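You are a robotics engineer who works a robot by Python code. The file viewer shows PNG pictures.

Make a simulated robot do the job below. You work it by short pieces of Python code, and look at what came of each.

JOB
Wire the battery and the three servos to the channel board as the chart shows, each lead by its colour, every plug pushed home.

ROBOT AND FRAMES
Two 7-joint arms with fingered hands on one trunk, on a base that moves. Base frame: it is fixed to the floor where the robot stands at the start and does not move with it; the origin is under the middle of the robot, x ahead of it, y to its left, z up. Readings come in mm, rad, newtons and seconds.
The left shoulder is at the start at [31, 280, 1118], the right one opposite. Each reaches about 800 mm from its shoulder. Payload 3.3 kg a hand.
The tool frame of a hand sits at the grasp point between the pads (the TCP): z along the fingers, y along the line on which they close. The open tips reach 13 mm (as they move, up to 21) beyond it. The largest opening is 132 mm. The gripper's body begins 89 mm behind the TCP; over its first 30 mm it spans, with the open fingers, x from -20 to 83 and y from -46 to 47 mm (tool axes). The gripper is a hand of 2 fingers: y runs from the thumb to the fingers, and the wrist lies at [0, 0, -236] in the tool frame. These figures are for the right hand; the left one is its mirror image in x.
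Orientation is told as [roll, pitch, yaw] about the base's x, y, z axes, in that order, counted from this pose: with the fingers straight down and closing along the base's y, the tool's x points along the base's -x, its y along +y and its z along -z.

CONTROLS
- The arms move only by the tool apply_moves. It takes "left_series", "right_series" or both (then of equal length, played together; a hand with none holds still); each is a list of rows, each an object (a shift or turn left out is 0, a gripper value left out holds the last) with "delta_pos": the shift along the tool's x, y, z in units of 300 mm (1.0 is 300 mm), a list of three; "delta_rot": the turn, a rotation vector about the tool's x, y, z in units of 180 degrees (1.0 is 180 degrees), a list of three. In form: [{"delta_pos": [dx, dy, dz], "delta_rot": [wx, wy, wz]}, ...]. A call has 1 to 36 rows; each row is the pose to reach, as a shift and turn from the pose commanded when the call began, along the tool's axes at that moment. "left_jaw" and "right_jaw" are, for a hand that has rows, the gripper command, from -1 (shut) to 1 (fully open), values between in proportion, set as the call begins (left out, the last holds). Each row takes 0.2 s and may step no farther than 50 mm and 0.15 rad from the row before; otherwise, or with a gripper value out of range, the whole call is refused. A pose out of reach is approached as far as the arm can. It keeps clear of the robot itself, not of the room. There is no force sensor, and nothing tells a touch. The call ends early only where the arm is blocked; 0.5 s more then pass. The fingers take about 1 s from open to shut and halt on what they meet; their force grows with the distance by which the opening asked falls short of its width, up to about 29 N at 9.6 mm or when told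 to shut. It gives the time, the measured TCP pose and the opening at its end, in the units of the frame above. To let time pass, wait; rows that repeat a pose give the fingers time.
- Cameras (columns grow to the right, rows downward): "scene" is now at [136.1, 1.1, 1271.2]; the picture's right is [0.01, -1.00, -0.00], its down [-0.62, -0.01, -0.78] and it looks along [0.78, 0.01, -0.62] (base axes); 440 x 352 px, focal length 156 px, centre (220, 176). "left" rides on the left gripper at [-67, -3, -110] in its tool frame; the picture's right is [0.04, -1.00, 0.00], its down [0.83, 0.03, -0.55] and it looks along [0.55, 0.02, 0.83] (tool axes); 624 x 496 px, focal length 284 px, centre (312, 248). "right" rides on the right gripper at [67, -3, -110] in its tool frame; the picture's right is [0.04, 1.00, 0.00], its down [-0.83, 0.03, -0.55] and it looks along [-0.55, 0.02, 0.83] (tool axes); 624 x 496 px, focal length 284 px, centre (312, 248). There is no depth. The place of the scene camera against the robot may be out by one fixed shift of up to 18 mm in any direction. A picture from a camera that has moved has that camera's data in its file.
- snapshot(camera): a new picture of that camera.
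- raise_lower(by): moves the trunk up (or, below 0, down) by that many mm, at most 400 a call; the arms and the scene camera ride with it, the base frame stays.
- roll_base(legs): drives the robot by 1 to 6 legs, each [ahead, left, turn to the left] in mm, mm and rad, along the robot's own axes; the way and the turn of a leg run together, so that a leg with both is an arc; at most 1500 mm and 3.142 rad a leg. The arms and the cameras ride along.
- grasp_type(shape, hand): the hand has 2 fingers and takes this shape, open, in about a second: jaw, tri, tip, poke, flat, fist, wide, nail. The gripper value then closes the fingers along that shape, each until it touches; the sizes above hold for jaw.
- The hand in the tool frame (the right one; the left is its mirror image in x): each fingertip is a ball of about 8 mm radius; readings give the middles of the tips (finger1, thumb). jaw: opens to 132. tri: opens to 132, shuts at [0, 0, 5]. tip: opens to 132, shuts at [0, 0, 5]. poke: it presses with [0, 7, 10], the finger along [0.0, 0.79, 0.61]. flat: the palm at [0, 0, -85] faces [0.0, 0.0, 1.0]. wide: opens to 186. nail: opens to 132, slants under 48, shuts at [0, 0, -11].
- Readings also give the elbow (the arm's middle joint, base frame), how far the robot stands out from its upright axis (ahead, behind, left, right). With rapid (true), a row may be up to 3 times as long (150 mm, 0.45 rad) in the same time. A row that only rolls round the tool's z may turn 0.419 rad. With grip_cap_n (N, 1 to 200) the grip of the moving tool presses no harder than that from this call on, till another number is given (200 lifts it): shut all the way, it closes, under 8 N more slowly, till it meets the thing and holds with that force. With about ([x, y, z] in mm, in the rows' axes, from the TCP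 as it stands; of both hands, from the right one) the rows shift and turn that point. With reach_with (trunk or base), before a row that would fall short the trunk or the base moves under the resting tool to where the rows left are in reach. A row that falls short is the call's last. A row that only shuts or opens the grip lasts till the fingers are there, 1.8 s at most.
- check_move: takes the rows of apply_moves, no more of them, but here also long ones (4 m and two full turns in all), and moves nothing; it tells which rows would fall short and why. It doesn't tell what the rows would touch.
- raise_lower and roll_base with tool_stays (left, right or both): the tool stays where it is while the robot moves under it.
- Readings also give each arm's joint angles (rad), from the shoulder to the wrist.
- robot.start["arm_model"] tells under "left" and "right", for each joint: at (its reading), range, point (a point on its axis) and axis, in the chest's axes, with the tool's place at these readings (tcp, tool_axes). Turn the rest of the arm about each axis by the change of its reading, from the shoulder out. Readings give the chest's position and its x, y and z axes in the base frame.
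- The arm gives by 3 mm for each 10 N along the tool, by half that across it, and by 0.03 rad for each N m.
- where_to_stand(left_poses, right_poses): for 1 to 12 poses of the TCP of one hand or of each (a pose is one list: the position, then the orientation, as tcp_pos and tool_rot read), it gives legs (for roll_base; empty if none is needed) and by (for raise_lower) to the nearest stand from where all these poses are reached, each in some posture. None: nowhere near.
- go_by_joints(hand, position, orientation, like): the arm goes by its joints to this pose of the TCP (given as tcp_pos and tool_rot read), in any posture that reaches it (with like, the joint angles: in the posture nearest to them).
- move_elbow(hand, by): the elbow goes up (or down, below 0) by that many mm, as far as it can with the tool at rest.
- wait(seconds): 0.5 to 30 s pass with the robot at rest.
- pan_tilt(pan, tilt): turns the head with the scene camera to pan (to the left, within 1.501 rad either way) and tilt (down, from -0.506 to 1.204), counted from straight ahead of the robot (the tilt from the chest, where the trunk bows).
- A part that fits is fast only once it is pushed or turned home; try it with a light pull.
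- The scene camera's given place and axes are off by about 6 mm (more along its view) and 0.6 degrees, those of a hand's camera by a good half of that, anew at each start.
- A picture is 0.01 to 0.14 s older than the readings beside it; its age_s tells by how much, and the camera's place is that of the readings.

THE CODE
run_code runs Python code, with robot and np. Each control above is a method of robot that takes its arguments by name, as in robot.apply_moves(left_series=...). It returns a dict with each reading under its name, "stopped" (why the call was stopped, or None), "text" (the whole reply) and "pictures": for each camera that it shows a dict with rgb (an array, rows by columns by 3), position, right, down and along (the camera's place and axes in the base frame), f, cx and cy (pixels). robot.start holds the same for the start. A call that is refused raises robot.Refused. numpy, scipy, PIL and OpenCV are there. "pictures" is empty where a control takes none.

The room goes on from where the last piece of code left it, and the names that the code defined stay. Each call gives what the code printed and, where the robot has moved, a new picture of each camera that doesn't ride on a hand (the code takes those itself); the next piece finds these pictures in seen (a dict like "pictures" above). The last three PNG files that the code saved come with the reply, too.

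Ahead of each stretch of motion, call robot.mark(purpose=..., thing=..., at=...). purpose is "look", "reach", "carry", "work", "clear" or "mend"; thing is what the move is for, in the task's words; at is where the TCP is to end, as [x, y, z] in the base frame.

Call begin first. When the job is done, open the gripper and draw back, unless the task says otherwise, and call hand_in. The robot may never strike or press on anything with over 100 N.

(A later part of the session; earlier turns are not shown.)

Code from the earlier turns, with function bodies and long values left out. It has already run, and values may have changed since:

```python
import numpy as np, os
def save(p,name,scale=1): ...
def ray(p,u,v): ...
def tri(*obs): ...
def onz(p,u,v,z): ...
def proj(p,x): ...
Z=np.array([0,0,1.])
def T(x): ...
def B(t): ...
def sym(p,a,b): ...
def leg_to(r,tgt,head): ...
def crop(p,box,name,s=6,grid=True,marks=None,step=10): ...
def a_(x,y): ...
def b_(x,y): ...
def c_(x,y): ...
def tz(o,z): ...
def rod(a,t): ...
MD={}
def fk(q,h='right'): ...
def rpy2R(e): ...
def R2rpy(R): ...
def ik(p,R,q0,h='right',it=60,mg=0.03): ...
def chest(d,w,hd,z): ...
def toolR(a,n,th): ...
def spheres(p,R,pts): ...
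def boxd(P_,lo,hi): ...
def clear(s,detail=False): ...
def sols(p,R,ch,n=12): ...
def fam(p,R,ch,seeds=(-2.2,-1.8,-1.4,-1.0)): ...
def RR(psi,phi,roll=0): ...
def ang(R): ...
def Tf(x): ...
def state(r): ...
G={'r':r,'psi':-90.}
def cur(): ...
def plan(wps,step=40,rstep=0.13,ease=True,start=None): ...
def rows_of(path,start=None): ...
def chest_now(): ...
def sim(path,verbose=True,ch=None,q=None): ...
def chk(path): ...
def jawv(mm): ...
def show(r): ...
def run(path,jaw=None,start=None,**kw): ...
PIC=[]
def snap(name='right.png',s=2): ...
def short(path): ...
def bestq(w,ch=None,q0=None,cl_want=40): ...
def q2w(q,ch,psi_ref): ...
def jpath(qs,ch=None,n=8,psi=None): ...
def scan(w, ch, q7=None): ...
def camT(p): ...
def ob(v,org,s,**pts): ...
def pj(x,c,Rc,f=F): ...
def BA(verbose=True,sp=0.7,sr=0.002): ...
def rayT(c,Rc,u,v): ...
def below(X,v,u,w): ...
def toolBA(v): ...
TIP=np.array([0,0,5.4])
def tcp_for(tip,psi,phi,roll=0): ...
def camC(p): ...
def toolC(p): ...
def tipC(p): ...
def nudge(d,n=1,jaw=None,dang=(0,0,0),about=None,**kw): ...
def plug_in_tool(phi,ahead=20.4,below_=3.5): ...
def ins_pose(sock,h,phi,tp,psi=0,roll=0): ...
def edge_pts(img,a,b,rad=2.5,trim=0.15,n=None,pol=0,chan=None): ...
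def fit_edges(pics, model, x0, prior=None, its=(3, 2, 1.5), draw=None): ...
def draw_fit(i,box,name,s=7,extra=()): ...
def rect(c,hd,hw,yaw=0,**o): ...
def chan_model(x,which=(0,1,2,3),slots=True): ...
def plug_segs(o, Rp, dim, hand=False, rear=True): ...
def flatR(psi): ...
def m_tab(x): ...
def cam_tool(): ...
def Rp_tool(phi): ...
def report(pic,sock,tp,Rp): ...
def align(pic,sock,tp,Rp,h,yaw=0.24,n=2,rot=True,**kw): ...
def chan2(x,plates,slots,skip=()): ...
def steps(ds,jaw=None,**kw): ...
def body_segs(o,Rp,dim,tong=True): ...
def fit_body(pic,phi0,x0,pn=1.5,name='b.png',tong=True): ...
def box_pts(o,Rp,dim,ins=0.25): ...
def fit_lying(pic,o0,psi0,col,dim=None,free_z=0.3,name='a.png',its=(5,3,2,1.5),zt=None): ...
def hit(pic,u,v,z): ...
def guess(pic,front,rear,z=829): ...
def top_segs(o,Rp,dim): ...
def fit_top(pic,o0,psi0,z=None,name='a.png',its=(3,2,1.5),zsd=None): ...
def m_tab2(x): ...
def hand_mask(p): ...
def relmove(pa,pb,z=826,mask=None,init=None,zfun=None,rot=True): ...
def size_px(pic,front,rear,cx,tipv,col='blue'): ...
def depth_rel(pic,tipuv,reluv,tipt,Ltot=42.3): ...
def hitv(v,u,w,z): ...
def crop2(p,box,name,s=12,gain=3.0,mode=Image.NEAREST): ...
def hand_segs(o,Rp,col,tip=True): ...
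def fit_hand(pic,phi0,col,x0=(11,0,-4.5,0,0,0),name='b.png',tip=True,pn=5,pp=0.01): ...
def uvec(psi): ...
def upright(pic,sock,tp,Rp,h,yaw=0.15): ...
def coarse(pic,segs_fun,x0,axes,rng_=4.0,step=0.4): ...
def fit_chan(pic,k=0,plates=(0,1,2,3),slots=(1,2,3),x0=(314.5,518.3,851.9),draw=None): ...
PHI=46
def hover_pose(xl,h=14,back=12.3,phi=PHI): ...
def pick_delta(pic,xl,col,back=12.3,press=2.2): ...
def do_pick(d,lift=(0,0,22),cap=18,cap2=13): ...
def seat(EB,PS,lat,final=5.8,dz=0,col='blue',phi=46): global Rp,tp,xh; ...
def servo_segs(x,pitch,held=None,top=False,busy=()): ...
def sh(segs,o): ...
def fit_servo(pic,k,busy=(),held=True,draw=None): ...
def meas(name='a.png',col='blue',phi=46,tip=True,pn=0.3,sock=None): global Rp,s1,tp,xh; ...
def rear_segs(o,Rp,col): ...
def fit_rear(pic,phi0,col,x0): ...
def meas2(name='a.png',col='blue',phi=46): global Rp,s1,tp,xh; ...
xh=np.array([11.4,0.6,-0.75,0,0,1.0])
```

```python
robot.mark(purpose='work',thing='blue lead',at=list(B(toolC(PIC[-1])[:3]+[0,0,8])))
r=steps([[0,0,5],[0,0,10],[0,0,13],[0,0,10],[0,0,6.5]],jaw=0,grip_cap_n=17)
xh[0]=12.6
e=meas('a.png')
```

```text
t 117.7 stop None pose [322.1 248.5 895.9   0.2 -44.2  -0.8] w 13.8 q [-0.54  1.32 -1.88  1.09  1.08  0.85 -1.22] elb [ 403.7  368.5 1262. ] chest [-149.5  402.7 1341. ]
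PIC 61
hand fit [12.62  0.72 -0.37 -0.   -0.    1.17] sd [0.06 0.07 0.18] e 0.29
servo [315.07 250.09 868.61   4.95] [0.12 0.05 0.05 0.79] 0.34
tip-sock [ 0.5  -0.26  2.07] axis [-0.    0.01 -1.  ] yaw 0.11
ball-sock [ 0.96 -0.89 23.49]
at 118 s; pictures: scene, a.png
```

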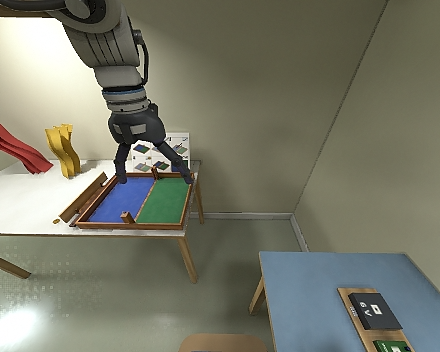

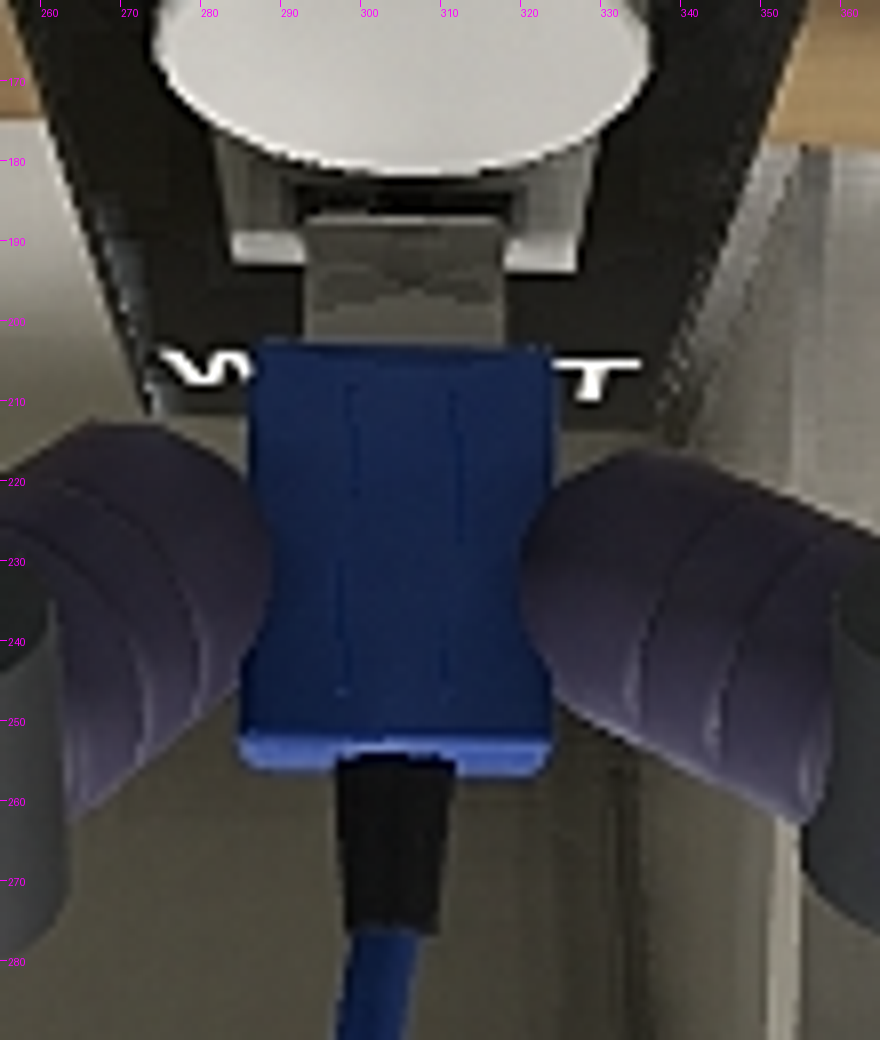

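```python
robot.mark(purpose='work',thing='blue lead',at=list(B(toolC(PIC[-1])[:3]+[0,0,-13])))
r=steps([[-0.4,0.1,-1.8],[-0.4,0.1,-4.5],[-0.4,0.1,-8],[-0.5,0.1,-11.5],[-0.6,0.1,-14.5],[-0.7,0.1,-17]])
xh[0]=10.6
e=meas2('a.png');print(G['r']['right_fingertips'])
```

```text
t 119.2 stop None pose [320.2 250.4 881.9   0.5 -44.4  -0.9] w 15.4 q [-0.56  1.27 -1.83  1.01  1.07  0.87 -1.18] elb [ 398.   359.7 1251.7] chest [-149.9  403.9 1340.9]
PIC 62
rear fit [10.19  0.41 -0.37 -0.   -0.    1.28] e 0.21
servo [314.29 251.19 868.35   9.99] [0.16 0.06 0.05 1.1 ] 0.45
tip-sock [ 0.63  0.15 -8.42] axis [-0.01  0.01 -1.  ] yaw 0.2
ball-sock [ 1.13 -0.24 10.57]
[[-0.6, 13.8, 3.4], [-0.6, -13.6, 3.9]]
at 119 s; pictures: scene, a.png
```

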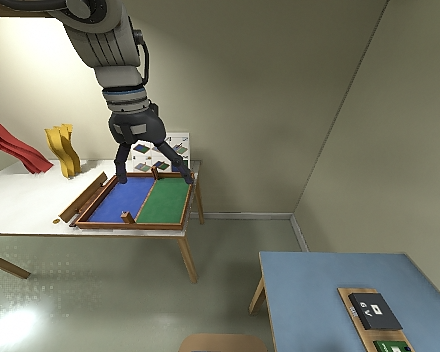

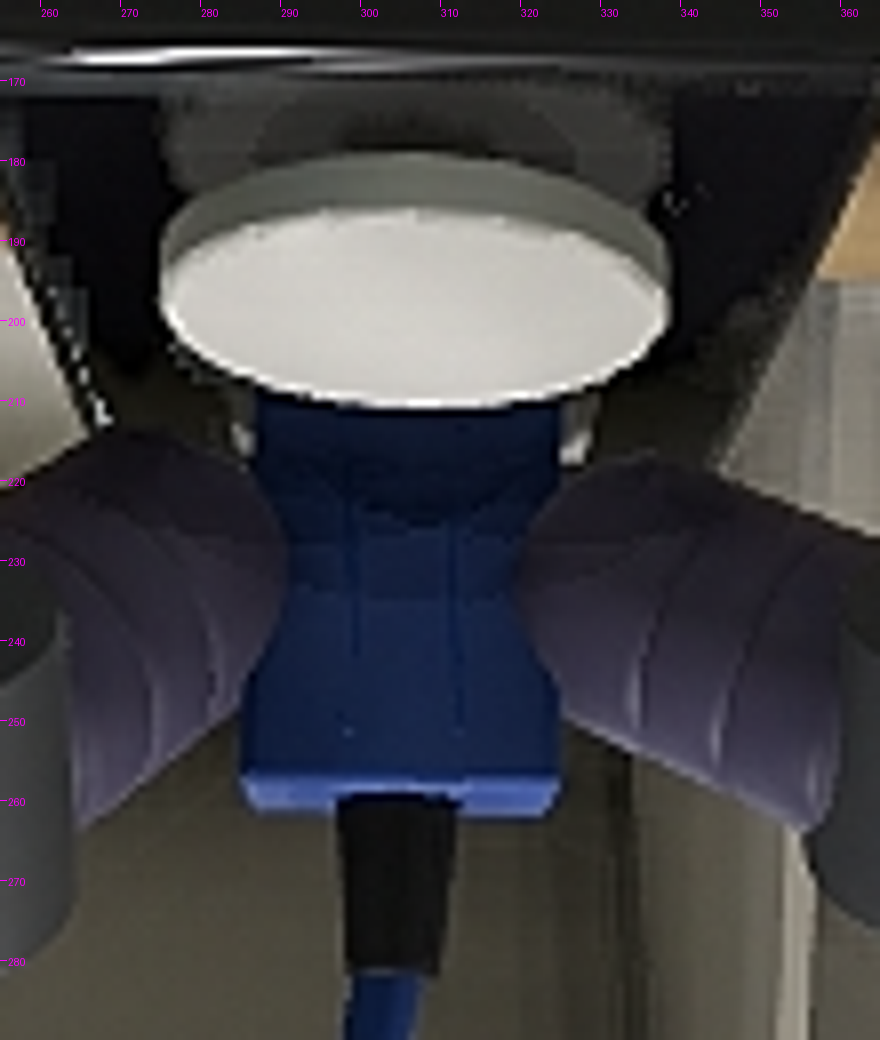

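```python
r=steps([[0.2,0,3.5],[0.3,0,6.2]])
xh[0]=12.0
e=meas2('a.png');print(G['r']['right_fingertips'])
```

```text
t 119.9 stop None pose [321.9 249.9 884.3   0.3 -44.2  -0.8] w 15.0 q [-0.56  1.28 -1.84  1.02  1.08  0.87 -1.19] elb [ 400.8  360.5 1252.6] chest [-149.8  403.3 1341.6]
PIC 63
rear fit [11.48  0.56 -0.37 -0.   -0.    0.96] e 0.18
servo [315.58 249.8  867.95   7.02] [0.15 0.06 0.05 1.06] 0.41
tip-sock [ 0.94  0.19 -8.45] axis [-0.    0.01 -1.  ] yaw 0.15
ball-sock [ 1.37 -0.3  11.83]
[[-0.6, 13.8, 3.4], [-0.5, -14.9, 4.2]]
at 120 s; pictures: scene, a.png
```

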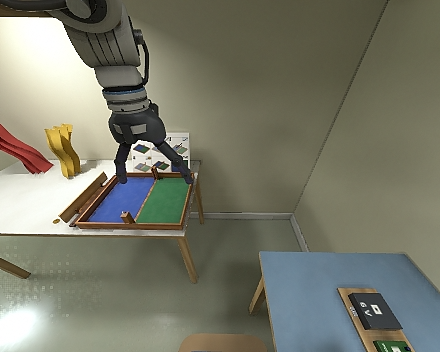

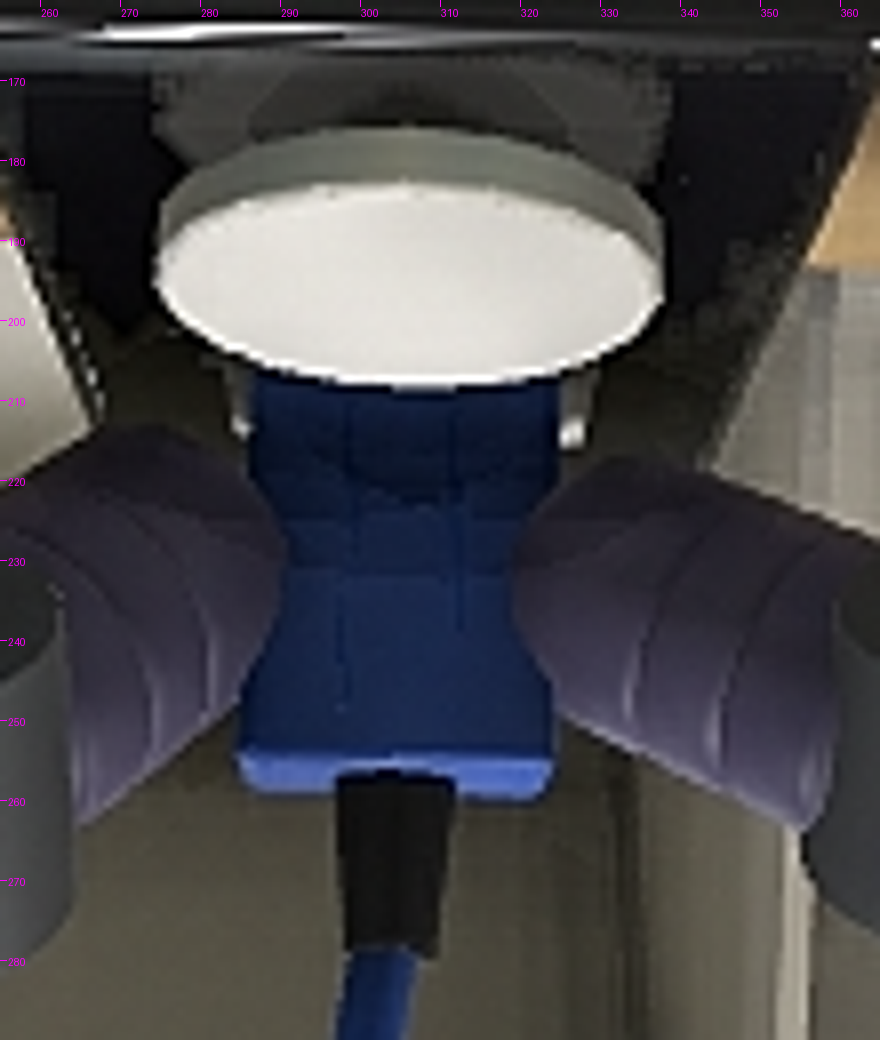

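```python
print(PHI,TIP)
w0=toolC(PIC[-1]);print(w0)
xl=np.array([541.5,606,825.0,88.])
hp=hover_pose(xl,h=14,phi=46);print(hp)
p=plan([[w0[0]+22,w0[1],w0[2]+22,0,-44],[385,275,940,3,-36],[455,420,945,45,8],[530,560,895,86,43]],start=w0)
print(len(p),short(p));q=sim(p)
p2=plan([hp],start=p[-1]);sim(p2,q=q)
```

```text
46 [0.  0.  5.4]
[320.71 249.55 883.65   0.15 -44.19  -0.63]
[540.94 589.83 847.05  88.    46.     0.  ]
19 every row is in reach
0 [348. 250. 911.   0. -44.   0.] [-0.76  1.28 -1.65  0.89  1.24  0.95 -1.03] err 0.0 elb [ 402.  346. 1263.] wall (39, 11)
3 [406. 305. 942.   9. -27.   0.] [-0.39  1.77 -1.79  1.53  0.6   0.69 -1.63] err 0.0 elb [ 421.  430. 1373.] wall (39, 11)
6 [429. 354. 944.  24. -11.   0.] [-0.45  1.97 -1.57  1.85  0.39  0.29 -1.94] err 0.0 elb [ 409.  461. 1420.] wall (64, 16)
9 [447. 403. 945.  40.   3.   0.] [-0.45  2.03 -1.52  2.01  0.44 -0.04 -2.23] err 0.0 elb [ 404.  469. 1433.] wall (82, 16)
12 [474. 457. 940.  56.  18.   0.] [-0.4   1.95 -1.57  1.98  0.66 -0.2  -2.57] err 0.0 elb [ 411.  455. 1417.] wall (87, 16)
15 [504. 512. 919.  72.  32.   0.] [-0.35  1.75 -1.6   1.69  0.9  -0.13 -2.82] err 0.0 elb [ 422.  431. 1363.] wall (64, 17)
18 [530. 560. 895.  86.  43.   0.] [-0.32  1.47 -1.57  1.14  1.08  0.1  -2.8 ] err 0.0 elb [ 417.  405. 1287.] wall (29, 17)
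0 [535. 575. 871.  87.  44.   0.] [-0.28  1.34 -1.53  0.94  1.04  0.18 -2.75] err 0.0 elb [ 408.  399. 1252.] wall (23, 17)
1 [541. 590. 847.  88.  46.   0.] [-0.24  1.16 -1.46  0.62  1.02  0.31 -2.68] err 0.0 elb [ 386.  392. 1203.] wall (15, 11)
at 120 s; pictures: scene
```

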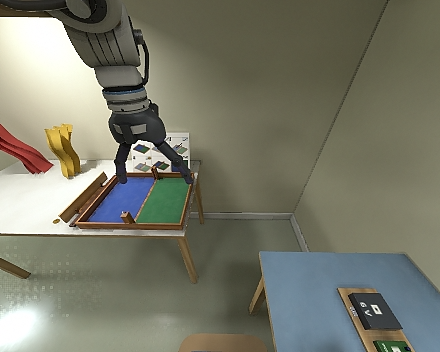

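```python
print(MD['right']['rng'])
KP=dict(gR=[502,161,833,-95.3,46],sGR=[372,153,864,-30,-44],GRIP=[319,179,884,0,-44],gL=[541,590,833,88,46],gLd=[492,505,833,60,46],sSL=[368,350,864,36,-44],c4=[318,417,868,0,-44],
 yN=[106,39,833,180,46],yN2=[106,39,833,-180,46],SL=[319,322,884,0,-44],yF=[507,45,833,0,46],c3=[318,450,875,0,-44],rF=[410,93,833,0,46],rN=[104,88,833,180,46],bat=[318,647,884,0,-44],pw=[318,558,868,0,-44])
import time
t=time.time()
for hd,z in [(90,1342),(90,1310),(80,1310),(72,1310),(72,1340),(62,1310)]:
    ch=chest(-153,398,np.radians(hd),z);o=[]
    for k,w in KP.items():
        if k=='yN2': continue
        s=scan(np.array(w,float),ch);o.append(f"{k}:{s[1] if s else None}")
    print(hd,z,' '.join(o))
print(time.time()-t)
```

```text
[[-1.15  2.97]
 [-0.4   2.57]
 [-2.57  2.57]
 [ 0.03  2.51]
 [-1.47  1.47]
 [-2.01  2.01]
 [-3.    3.  ]]
90 1342 gR:0.74 sGR:None GRIP:0.22 gL:0.31 gLd:0.25 sSL:0.5 c4:1.04 yN:0.23 SL:0.81 yF:0.42 c3:1.03 rF:0.41 rN:0.42 bat:0.65 pw:0.85
90 1310 gR:0.81 sGR:None GRIP:0.16 gL:0.38 gLd:0.18 sSL:0.45 c4:0.93 yN:0.22 SL:0.8 yF:0.41 c3:0.91 rF:0.2 rN:0.42 bat:0.58 pw:0.8
80 1310 gR:0.49 sGR:None GRIP:0.74 gL:0.31 gLd:0.09 sSL:0.29 c4:0.73 yN:0.52 SL:0.89 yF:0.49 c3:0.63 rF:0.09 rN:0.6 bat:0.44 pw:0.56
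72 1310 gR:0.36 sGR:0.48 GRIP:0.92 gL:0.2 gLd:0.04 sSL:0.21 c4:0.51 yN:0.66 SL:0.53 yF:0.43 c3:0.51 rF:0.12 rN:0.74 bat:0.19 pw:0.46
72 1340 gR:0.38 sGR:None GRIP:0.89 gL:0.62 gLd:0.11 sSL:0.22 c4:0.58 yN:0.68 SL:0.65 yF:0.55 c3:0.54 rF:0.22 rN:0.75 bat:0.17 pw:0.46
62 1310 gR:0.2 sGR:0.62 GRIP:0.36 gL:0.54 gLd:0.06 sSL:0.03 c4:0.42 yN:0.85 SL:0.35 yF:0.55 c3:0.39 rF:0.18 rN:0.79 bat:None pw:0.15
38.44677376747131
at 120 s; pictures: none, as the robot has not moved
```

```python
w0=toolC(PIC[-1])
p1=np.array([w0,w0+[10,0,10,0,0,0],w0+[32,3,32,0,1,0]])
robot.mark(purpose='clear',thing='blue lead',at=list(B(p1[-1][:3])))
r=run(p1,start=w0,jaw=30,grip_cap_n=18)
pc=snap(None);crop(pc,(235,130,385,290),'a.png',6)
w1=toolC(pc)
p=plan([[392,285,942,4,-34],[455,420,945,45,8],[525,555,900,85,42]],start=w1)
print(short(p))
robot.mark(purpose='reach',thing='green lead',at=list(B(p[-1][:3])))
r=run(p,start=w1,jaw=26)
pc=snap('b.png')
```

```text
t 121.7 stop None pose [354.7 255.7 914.5   0.2 -42.9  -0.8] w 32.1 q [-0.74  1.32 -1.67  0.93  1.23  0.93 -1.04] elb [ 405.6  353.6 1270.1] chest [-149.5  403.2 1341.7]
PIC 64
every row is in reach
t 125.7 stop None pose [523.  553.9 902.6  85.1  42.   -0. ] w 26.6 q [-0.4   1.52 -1.53  1.26  1.1   0.06 -2.84] elb [ 418.7  411.4 1304.2] chest [-149.5  403.7 1341.5]
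PIC 65
at 126 s; pictures: scene, a.png, b.png
```

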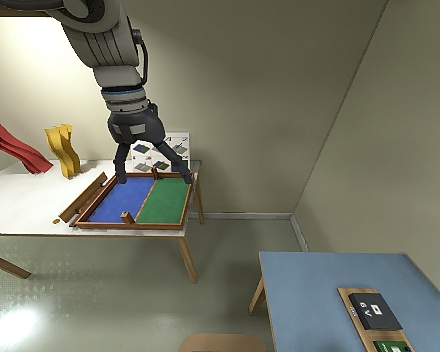

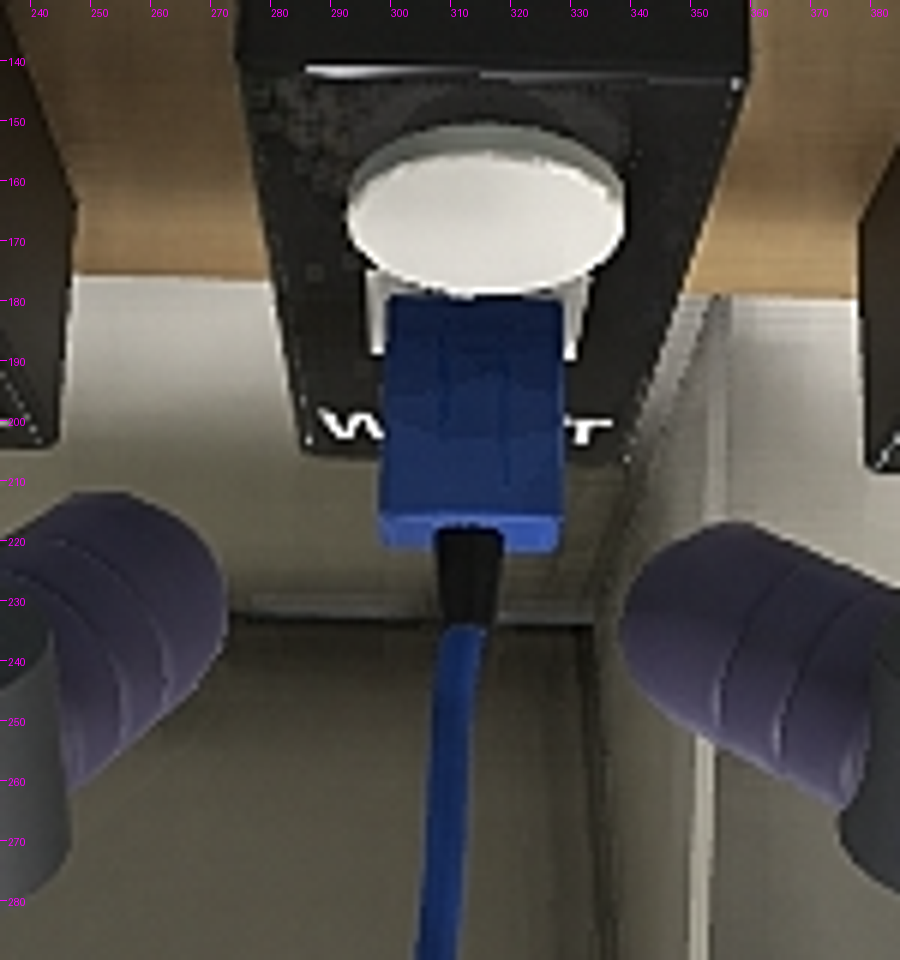

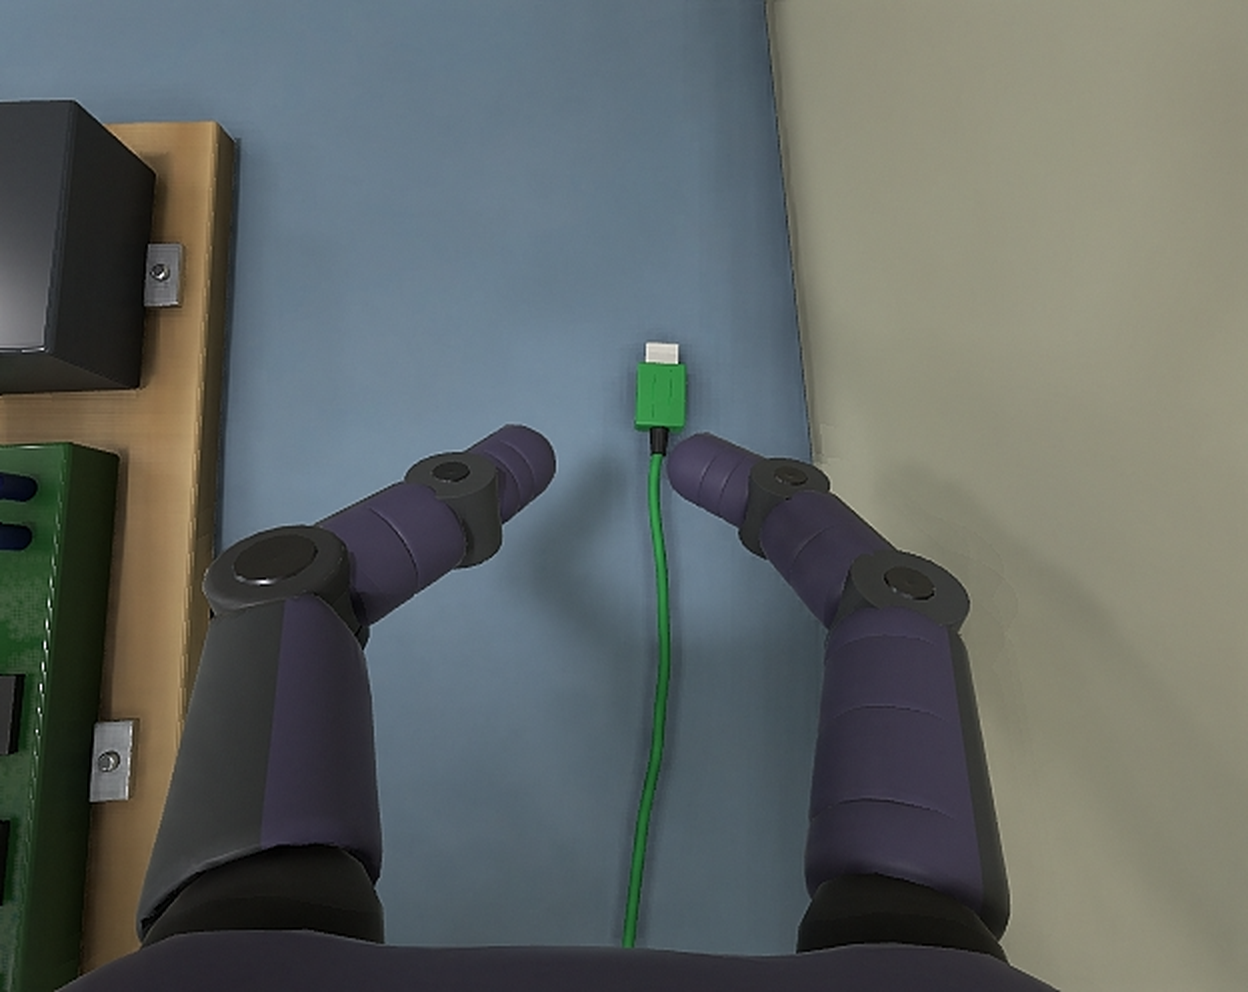

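```python
pc=PIC[-1]
a,ps=guess(pc,(330.7,181.5),(329.8,214));print(a,ps)
xl=fit_top(pc,a,ps,its=(4,3,2,1.5))
hp=hover_pose(xl,h=14,phi=46);print(hp)
p=plan([hp],start=toolC(pc));print(short(p));sim(p)
print(hit(pc,400,180,820),hit(pc,385,20,820))
```

```text
[541.08 607.95 829.  ] 85.11446070711564
top [541.26 607.72 824.5   84.59] sd [0.06 0.06 0.3 ] e 0.2
[539.74 591.61 847.05  84.59  46.     0.  ]
every row is in reach
0 [530. 572. 874.  85.  44.   0.] [-0.33  1.4  -1.47  1.07  1.01  0.12 -2.81] err 0.0 elb [ 413.  401. 1266.] wall (30, 17)
1 [540. 592. 847.  85.  46.   0.] [-0.27  1.23 -1.41  0.81  0.95  0.22 -2.76] err 0.0 elb [ 396.  395. 1221.] wall (20, 17)
[595.57 610.63 820.  ] [596.4  752.47 820.  ]
at 126 s; pictures: scene, a.png
```

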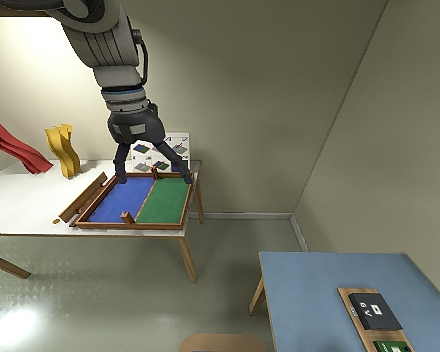

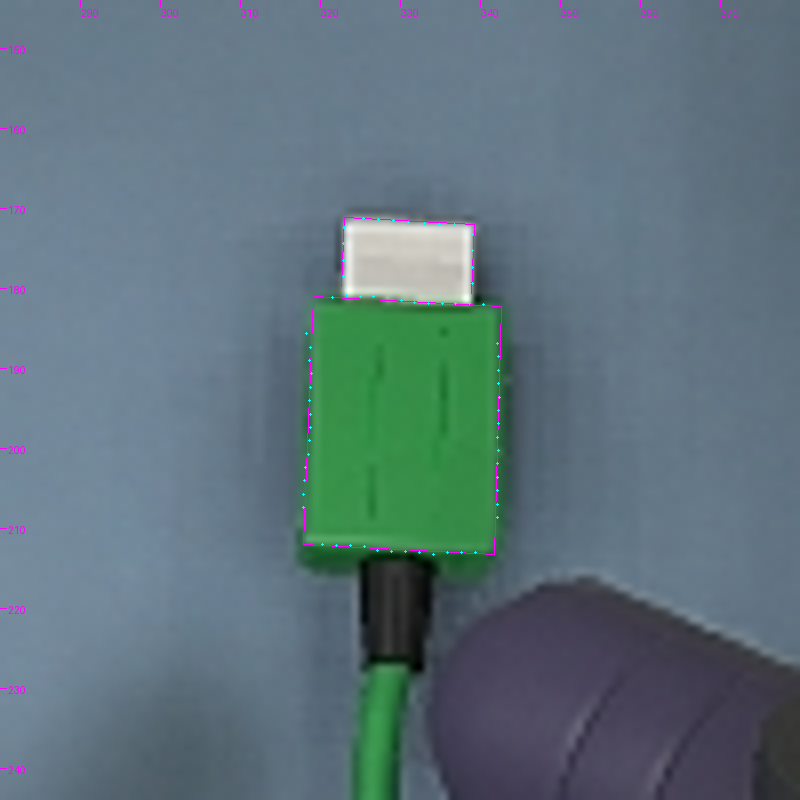

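```python
robot.mark(purpose='reach',thing='green lead',at=list(B(hp[:3]-[0,0,14])))
p=plan([hp],start=toolC(PIC[-1]),step=30)
r=run(p,start=toolC(PIC[-1]))
pc=snap('b.png')
xl2=fit_top(pc,xl[:3],xl[3],its=(8,4,2,1.5))
d=pick_delta(pc,xl2,'green');print(d)
```

```text
t 126.6 stop None pose [544.1 591.5 848.7  84.6  45.8  -0. ] w 26.6 q [-0.28  1.23 -1.41  0.79  0.97  0.23 -2.74] elb [ 392.3  396.  1222.8] chest [-149.4  403.7 1341.5]
PIC 66
top [542.92 607.54 824.5   84.59] sd [0.04 0.04 0.22] e 0.38
hand fit [ 13.6    1.58 -19.8   -0.     0.     0.06] sd [0.08 0.07 0.26] e 0.29
by pose [ 13.83   1.6  -20.63]
[ -1.45   1.52 -18.01]
at 127 s; pictures: scene, b.png, a.png
```

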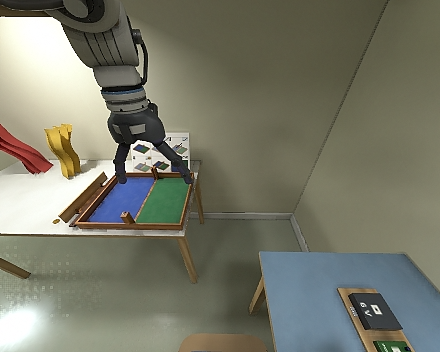

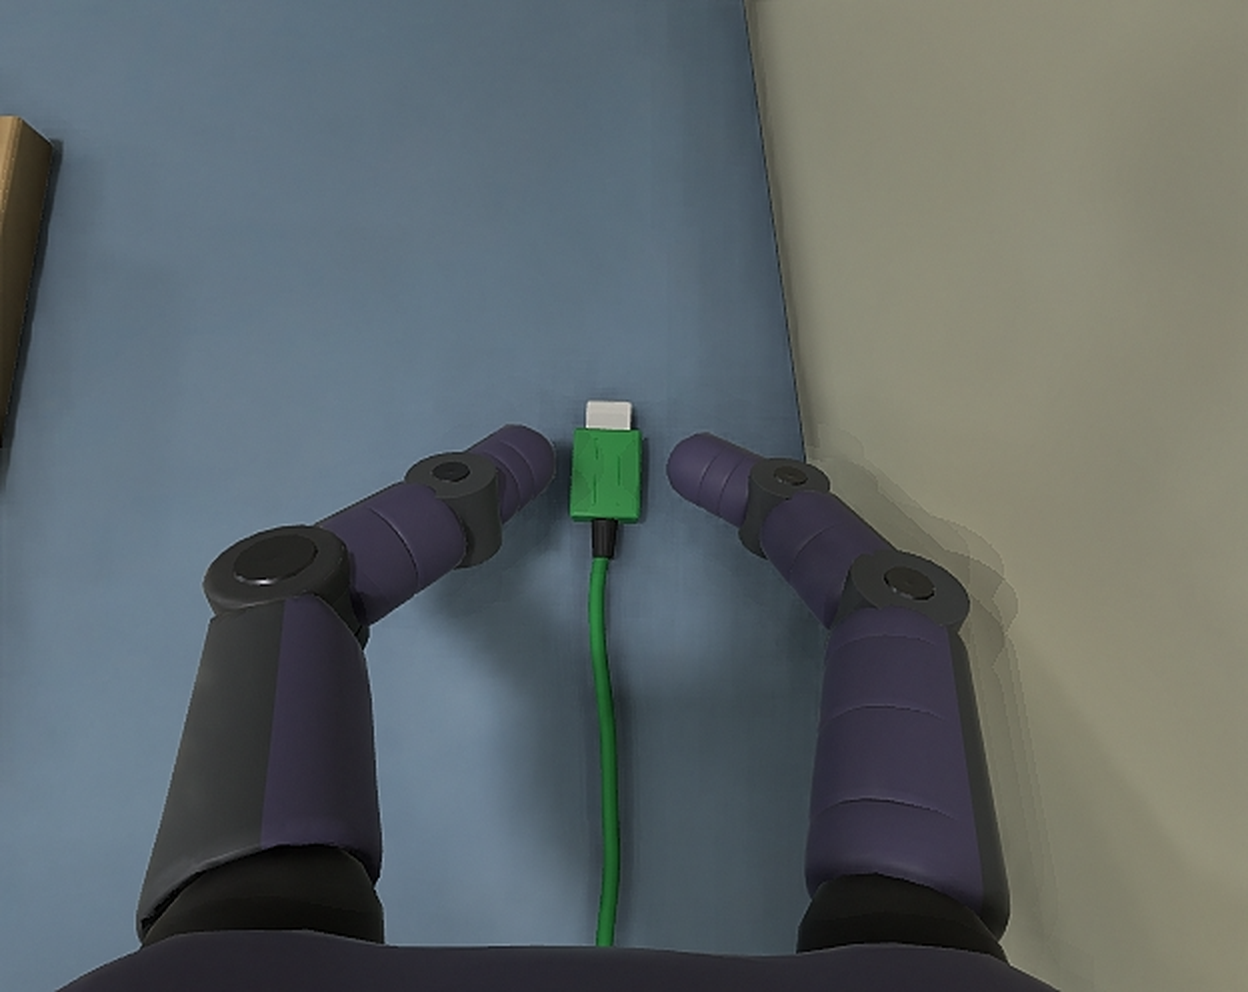

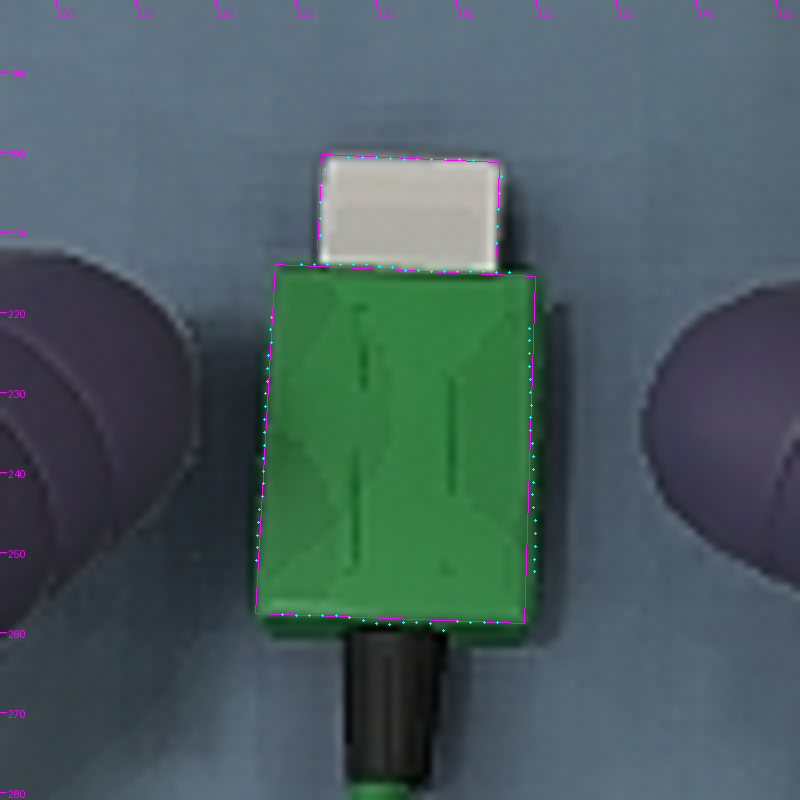

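```python
robot.mark(purpose='reach',thing='green lead',at=list(B(toolC(PIC[-1])[:3]+d)))
r=do_pick(d)
print(r['right_width'])
if 10<r['right_width']<17.5:
    robot.mark(purpose='carry',thing='green lead',at=list(B(np.array([378,358,865]))))
    r=steps([[0,0,8],[-3,-2,25]],grip_cap_n=13)
pc=snap(None)
tp,Rp,xh=fit_hand(pc,46,'green',x0=(12.3,0,-4.5,0,0,0))
crop(pc,(235,160,385,310),'a.png',6)
```

```text
t 127.7 stop None pose [542.4 594.3 834.9  84.5  46.1  -0.1] w 26.7 q [-0.26  1.14 -1.38  0.66  0.95  0.29 -2.73] elb [ 381.8  392.6 1202.2] chest [-149.   404.  1340.9]
t 128.8 stop None pose [540.4 593.7 833.4  84.6  46.1   0.2] w 15.1 q [-0.26  1.14 -1.38  0.66  0.95  0.29 -2.72] elb [ 381.8  392.6 1202.2] chest [-149.1  404.2 1340.8]
15.1
t 129.7 stop None pose [538.6 588.  855.7  84.4  45.7  -0.4] w 14.9 q [-0.29  1.29 -1.44  0.9   0.98  0.17 -2.77] elb [ 401.2  399.1 1238.8] chest [-148.5  403.4 1342.2]
PIC 67
hand fit [10.35  1.81 -3.96 -0.   -0.    0.39] sd [0.06 0.06 0.2 ] e 0.31
at 130 s; pictures: scene, b.png, a.png
```

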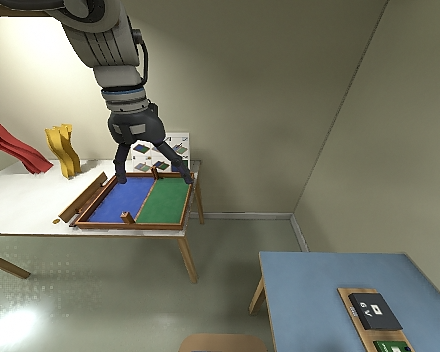

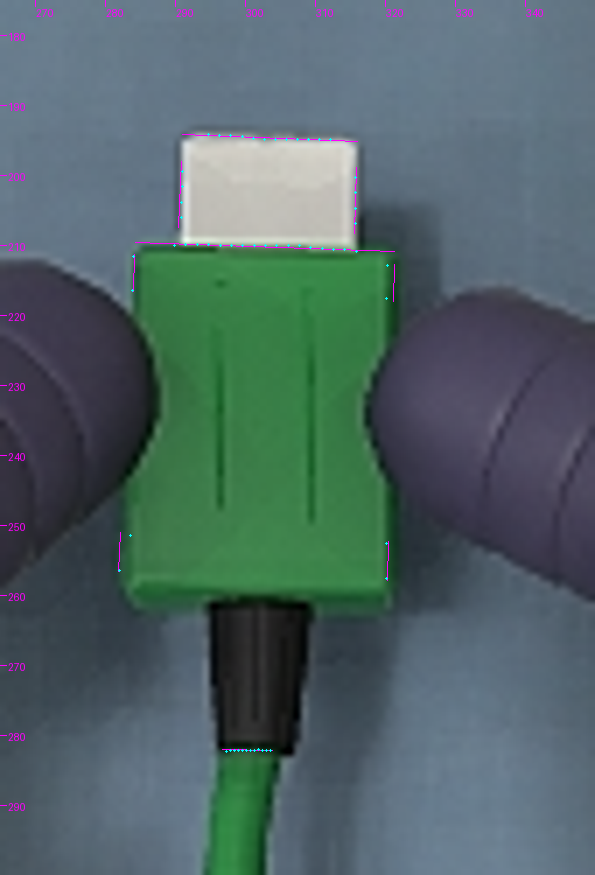

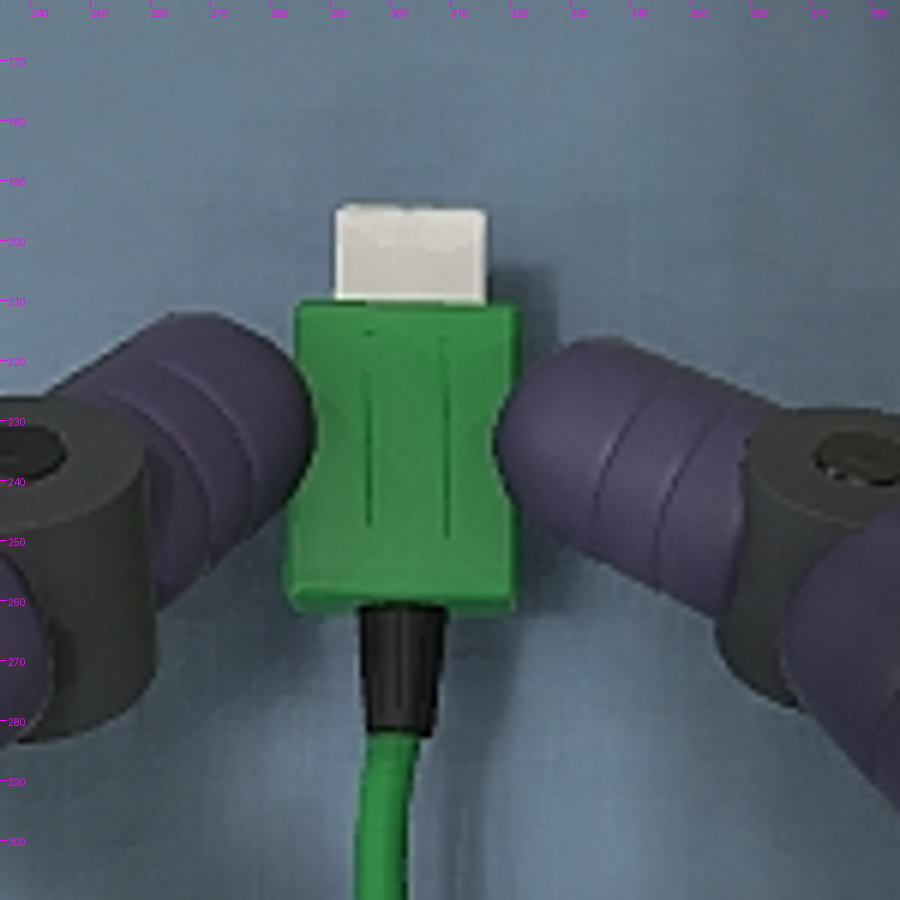

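```python
EB=np.array([357.5,342.3,860.5]);PS=36
w0=toolC(PIC[-1]);tg=tcp_for(EB+22*uvec(PS)-[0,0,1],PS,-44)
p=plan([[495,515,890,71,18],[415,398,885,46,-32],tg],start=w0)
print(len(p),short(p));q=sim(p)
```

```text
15 every row is in reach
0 [528. 572. 866.  81.  39.  -0.] [-0.24  1.47 -1.5   1.22  0.85  0.07 -2.84] err 0.0 elb [ 418.  411. 1285.] wall (34, 17)
3 [499. 521. 890.  72.  20.  -0.] [-0.2   1.78 -1.44  1.68  0.41 -0.04 -2.78] err 0.0 elb [ 422.  433. 1372.] wall (65, 17)
6 [470. 476. 890.  63.   1.   0.] [-0.2   1.84 -1.24  1.75 -0.1   0.08 -2.59] err 0.0 elb [ 420.  443. 1390.] wall (78, 16)
9 [442. 434. 888.  54. -18.   0.] [-0.24  1.74 -0.99  1.59 -0.59  0.33 -2.52] err 0.0 elb [ 423.  444. 1362.] wall (65, 11)
12 [404. 385. 881.  43. -36.   0.] [-0.2   1.47 -0.82  1.2  -1.15  0.52 -2.75] err 0.0 elb [ 419.  432. 1288.] wall (44, 11)
14 [378. 357. 863.  36. -44.   0.] [ 0.03  1.27 -1.06  0.84 -1.35  0.64 -2.95] err 0.001 elb [ 402.  440. 1231.] board (17, 18)
at 130 s; pictures: scene
```

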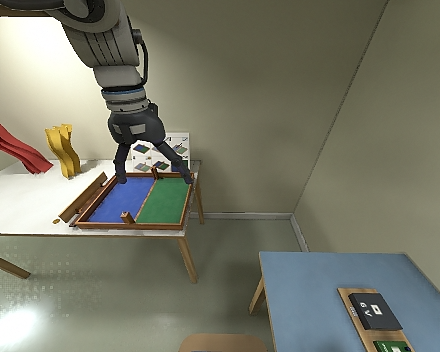

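```python
robot.mark(purpose='carry',thing='green lead',at=list(B(tg[:3])))
r=run(p,start=w0)
pc=snap('b.png')
tp,Rp,xh=fit_hand(pc,46,'green',x0=xh,name=None)
cam=camC(pc)
crop(pc,(235,130,385,310),'a.png',6,marks=[pj(np.array([EB[0],EB[1],z]),*cam) for z in (831,840,850,860,867)])
print(tipC(pc)-EB,(tipC(pc)-EB)@uvec(PS),(tipC(pc)-EB)@uvec(PS+90))
```

```text
t 133.7 stop None pose [379.  356.9 864.8  36.1 -43.9   0. ] w 14.0 q [-0.01  1.28 -1.03  0.86 -1.33  0.64 -2.95] elb [ 401.5  437.6 1234.1] chest [-148.5  404.  1343.1]
PIC 68
hand fit [10.8   1.17 -3.54 -0.    0.    1.45] sd [0.06 0.05 0.22] e 0.41
[17.59 11.45  0.46] 20.956978622895946 -1.074239346796511
at 134 s; pictures: scene, b.png, a.png
```

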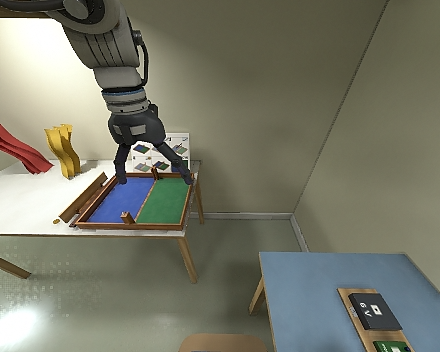

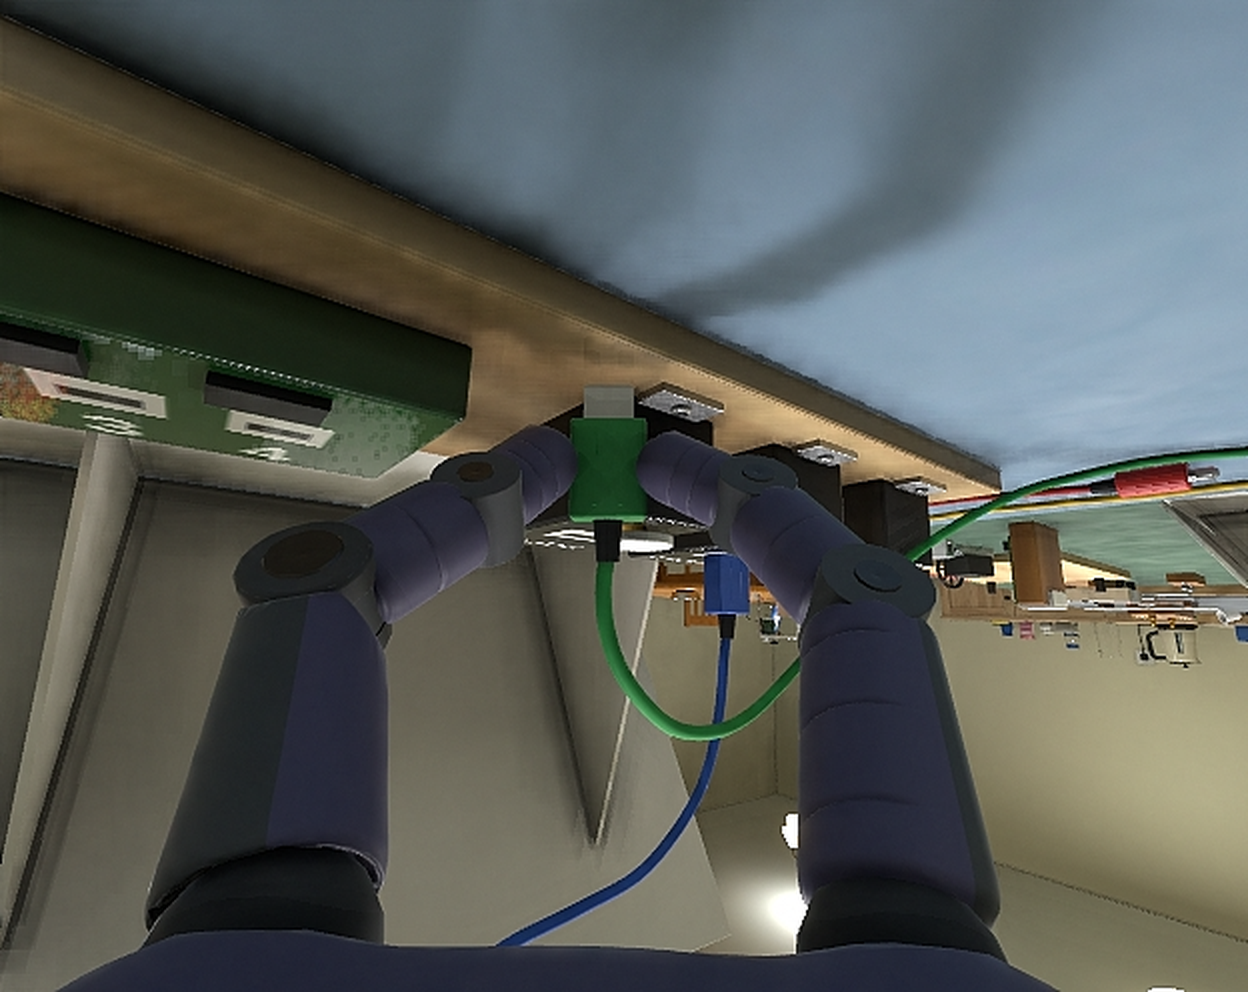

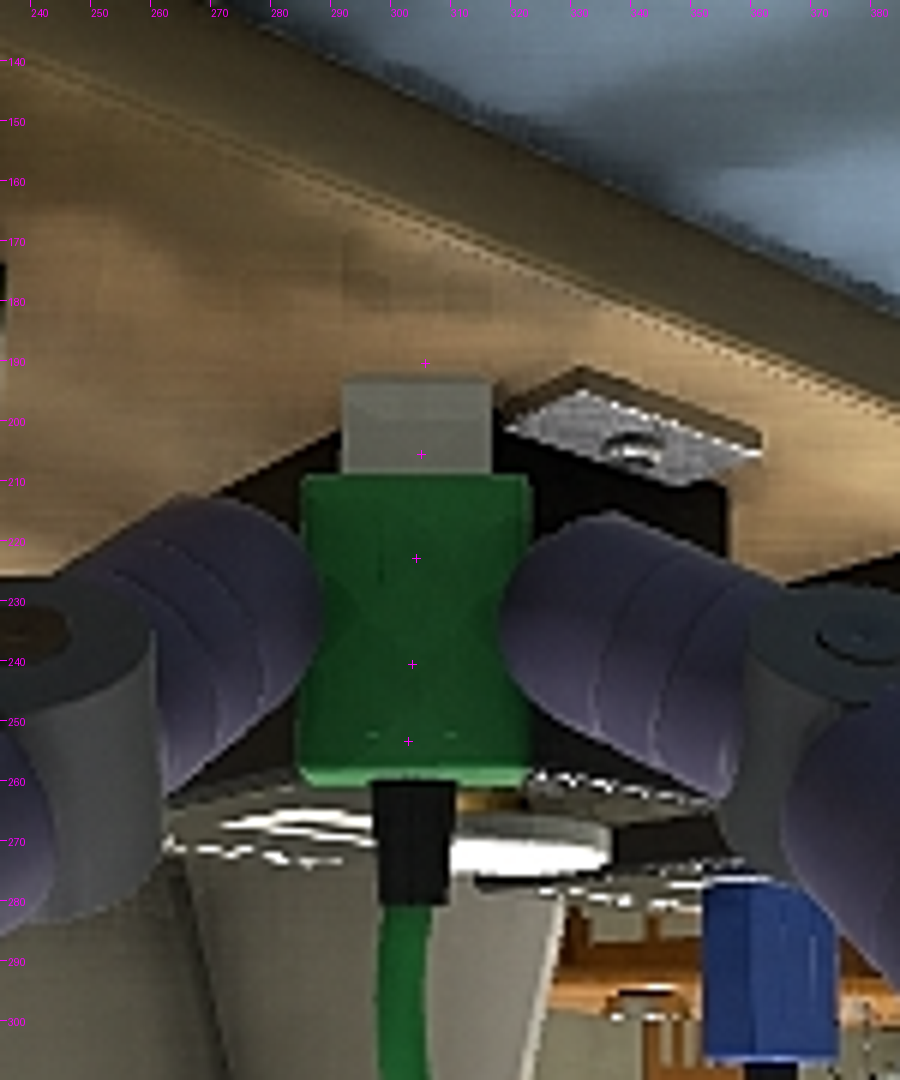

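```python
pc=PIC[-1]
print(hit(pc,302.4,195.8,831),pj(np.array([EB[0],EB[1],831]),*camC(pc)))
e0=hit(pc,302.4,195.8,831)
lat=(e0-tipC(pc))@uvec(PS+90)+xh[1]*1.0
print('lat',lat, (RR(*toolC(pc)[3:])@Rp_tool(46))[:,1])
```

```text
[350.16 339.41 831.  ] [305.87 190.54]
lat 4.218929082978851 [-0.59  0.81  0.  ]
at 134 s; pictures: none, as the robot has not moved
```

```python
def seat2(EB,PS,lat,final=4.6,rise=0,col='green',phi=46):
    global tp,Rp,xh
    u=uvec(PS);lf=uvec(PS+90);dist=(tipC(PIC[-1])-EB)@u;tr=dist-final;off=lat*lf;print('travel',tr)
    robot.mark(purpose='work',thing=col+' lead',at=list(B(toolC(PIC[-1])[:3]-tr*u)))
    r=steps([off-(tr-9)*u,off-(tr-4.4)*u,off-(tr-2.2)*u+Z*rise/2,off-tr*u+Z*rise],jaw=0,grip_cap_n=5)
    pc=snap(None);print((tipC(pc)-EB)@u,r['right_fingertips'])
    tp,Rp,xh=fit_hand(pc,phi,col,x0=np.r_[xh[0]+0.3+rise*0.6,xh[1],-1,0,0,xh[5]],name=None);crop(pc,(235,160,385,310),'a.png',7)
seat2(EB,PS,1.8,final=4.6,rise=2.8)
```

```text
travel 16.356978622895944
t 134.8 stop None pose [364.5 348.8 867.6  36.3 -43.9   0. ] w 14.0 q [-0.22  1.37 -0.92  1.11 -1.15  0.64 -2.75] elb [ 409.6  424.7 1260.2] chest [-148.5  403.5 1341.3]
PIC 69
5.058007973840892 [[0.1, 13.1, 5.5], [0.1, -15.3, 4.2]]
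hand fit [11.34  0.86  0.59 -0.    0.    2.45] sd [0.06 0.05 0.19] e 0.31
at 135 s; pictures: scene, a.png
```

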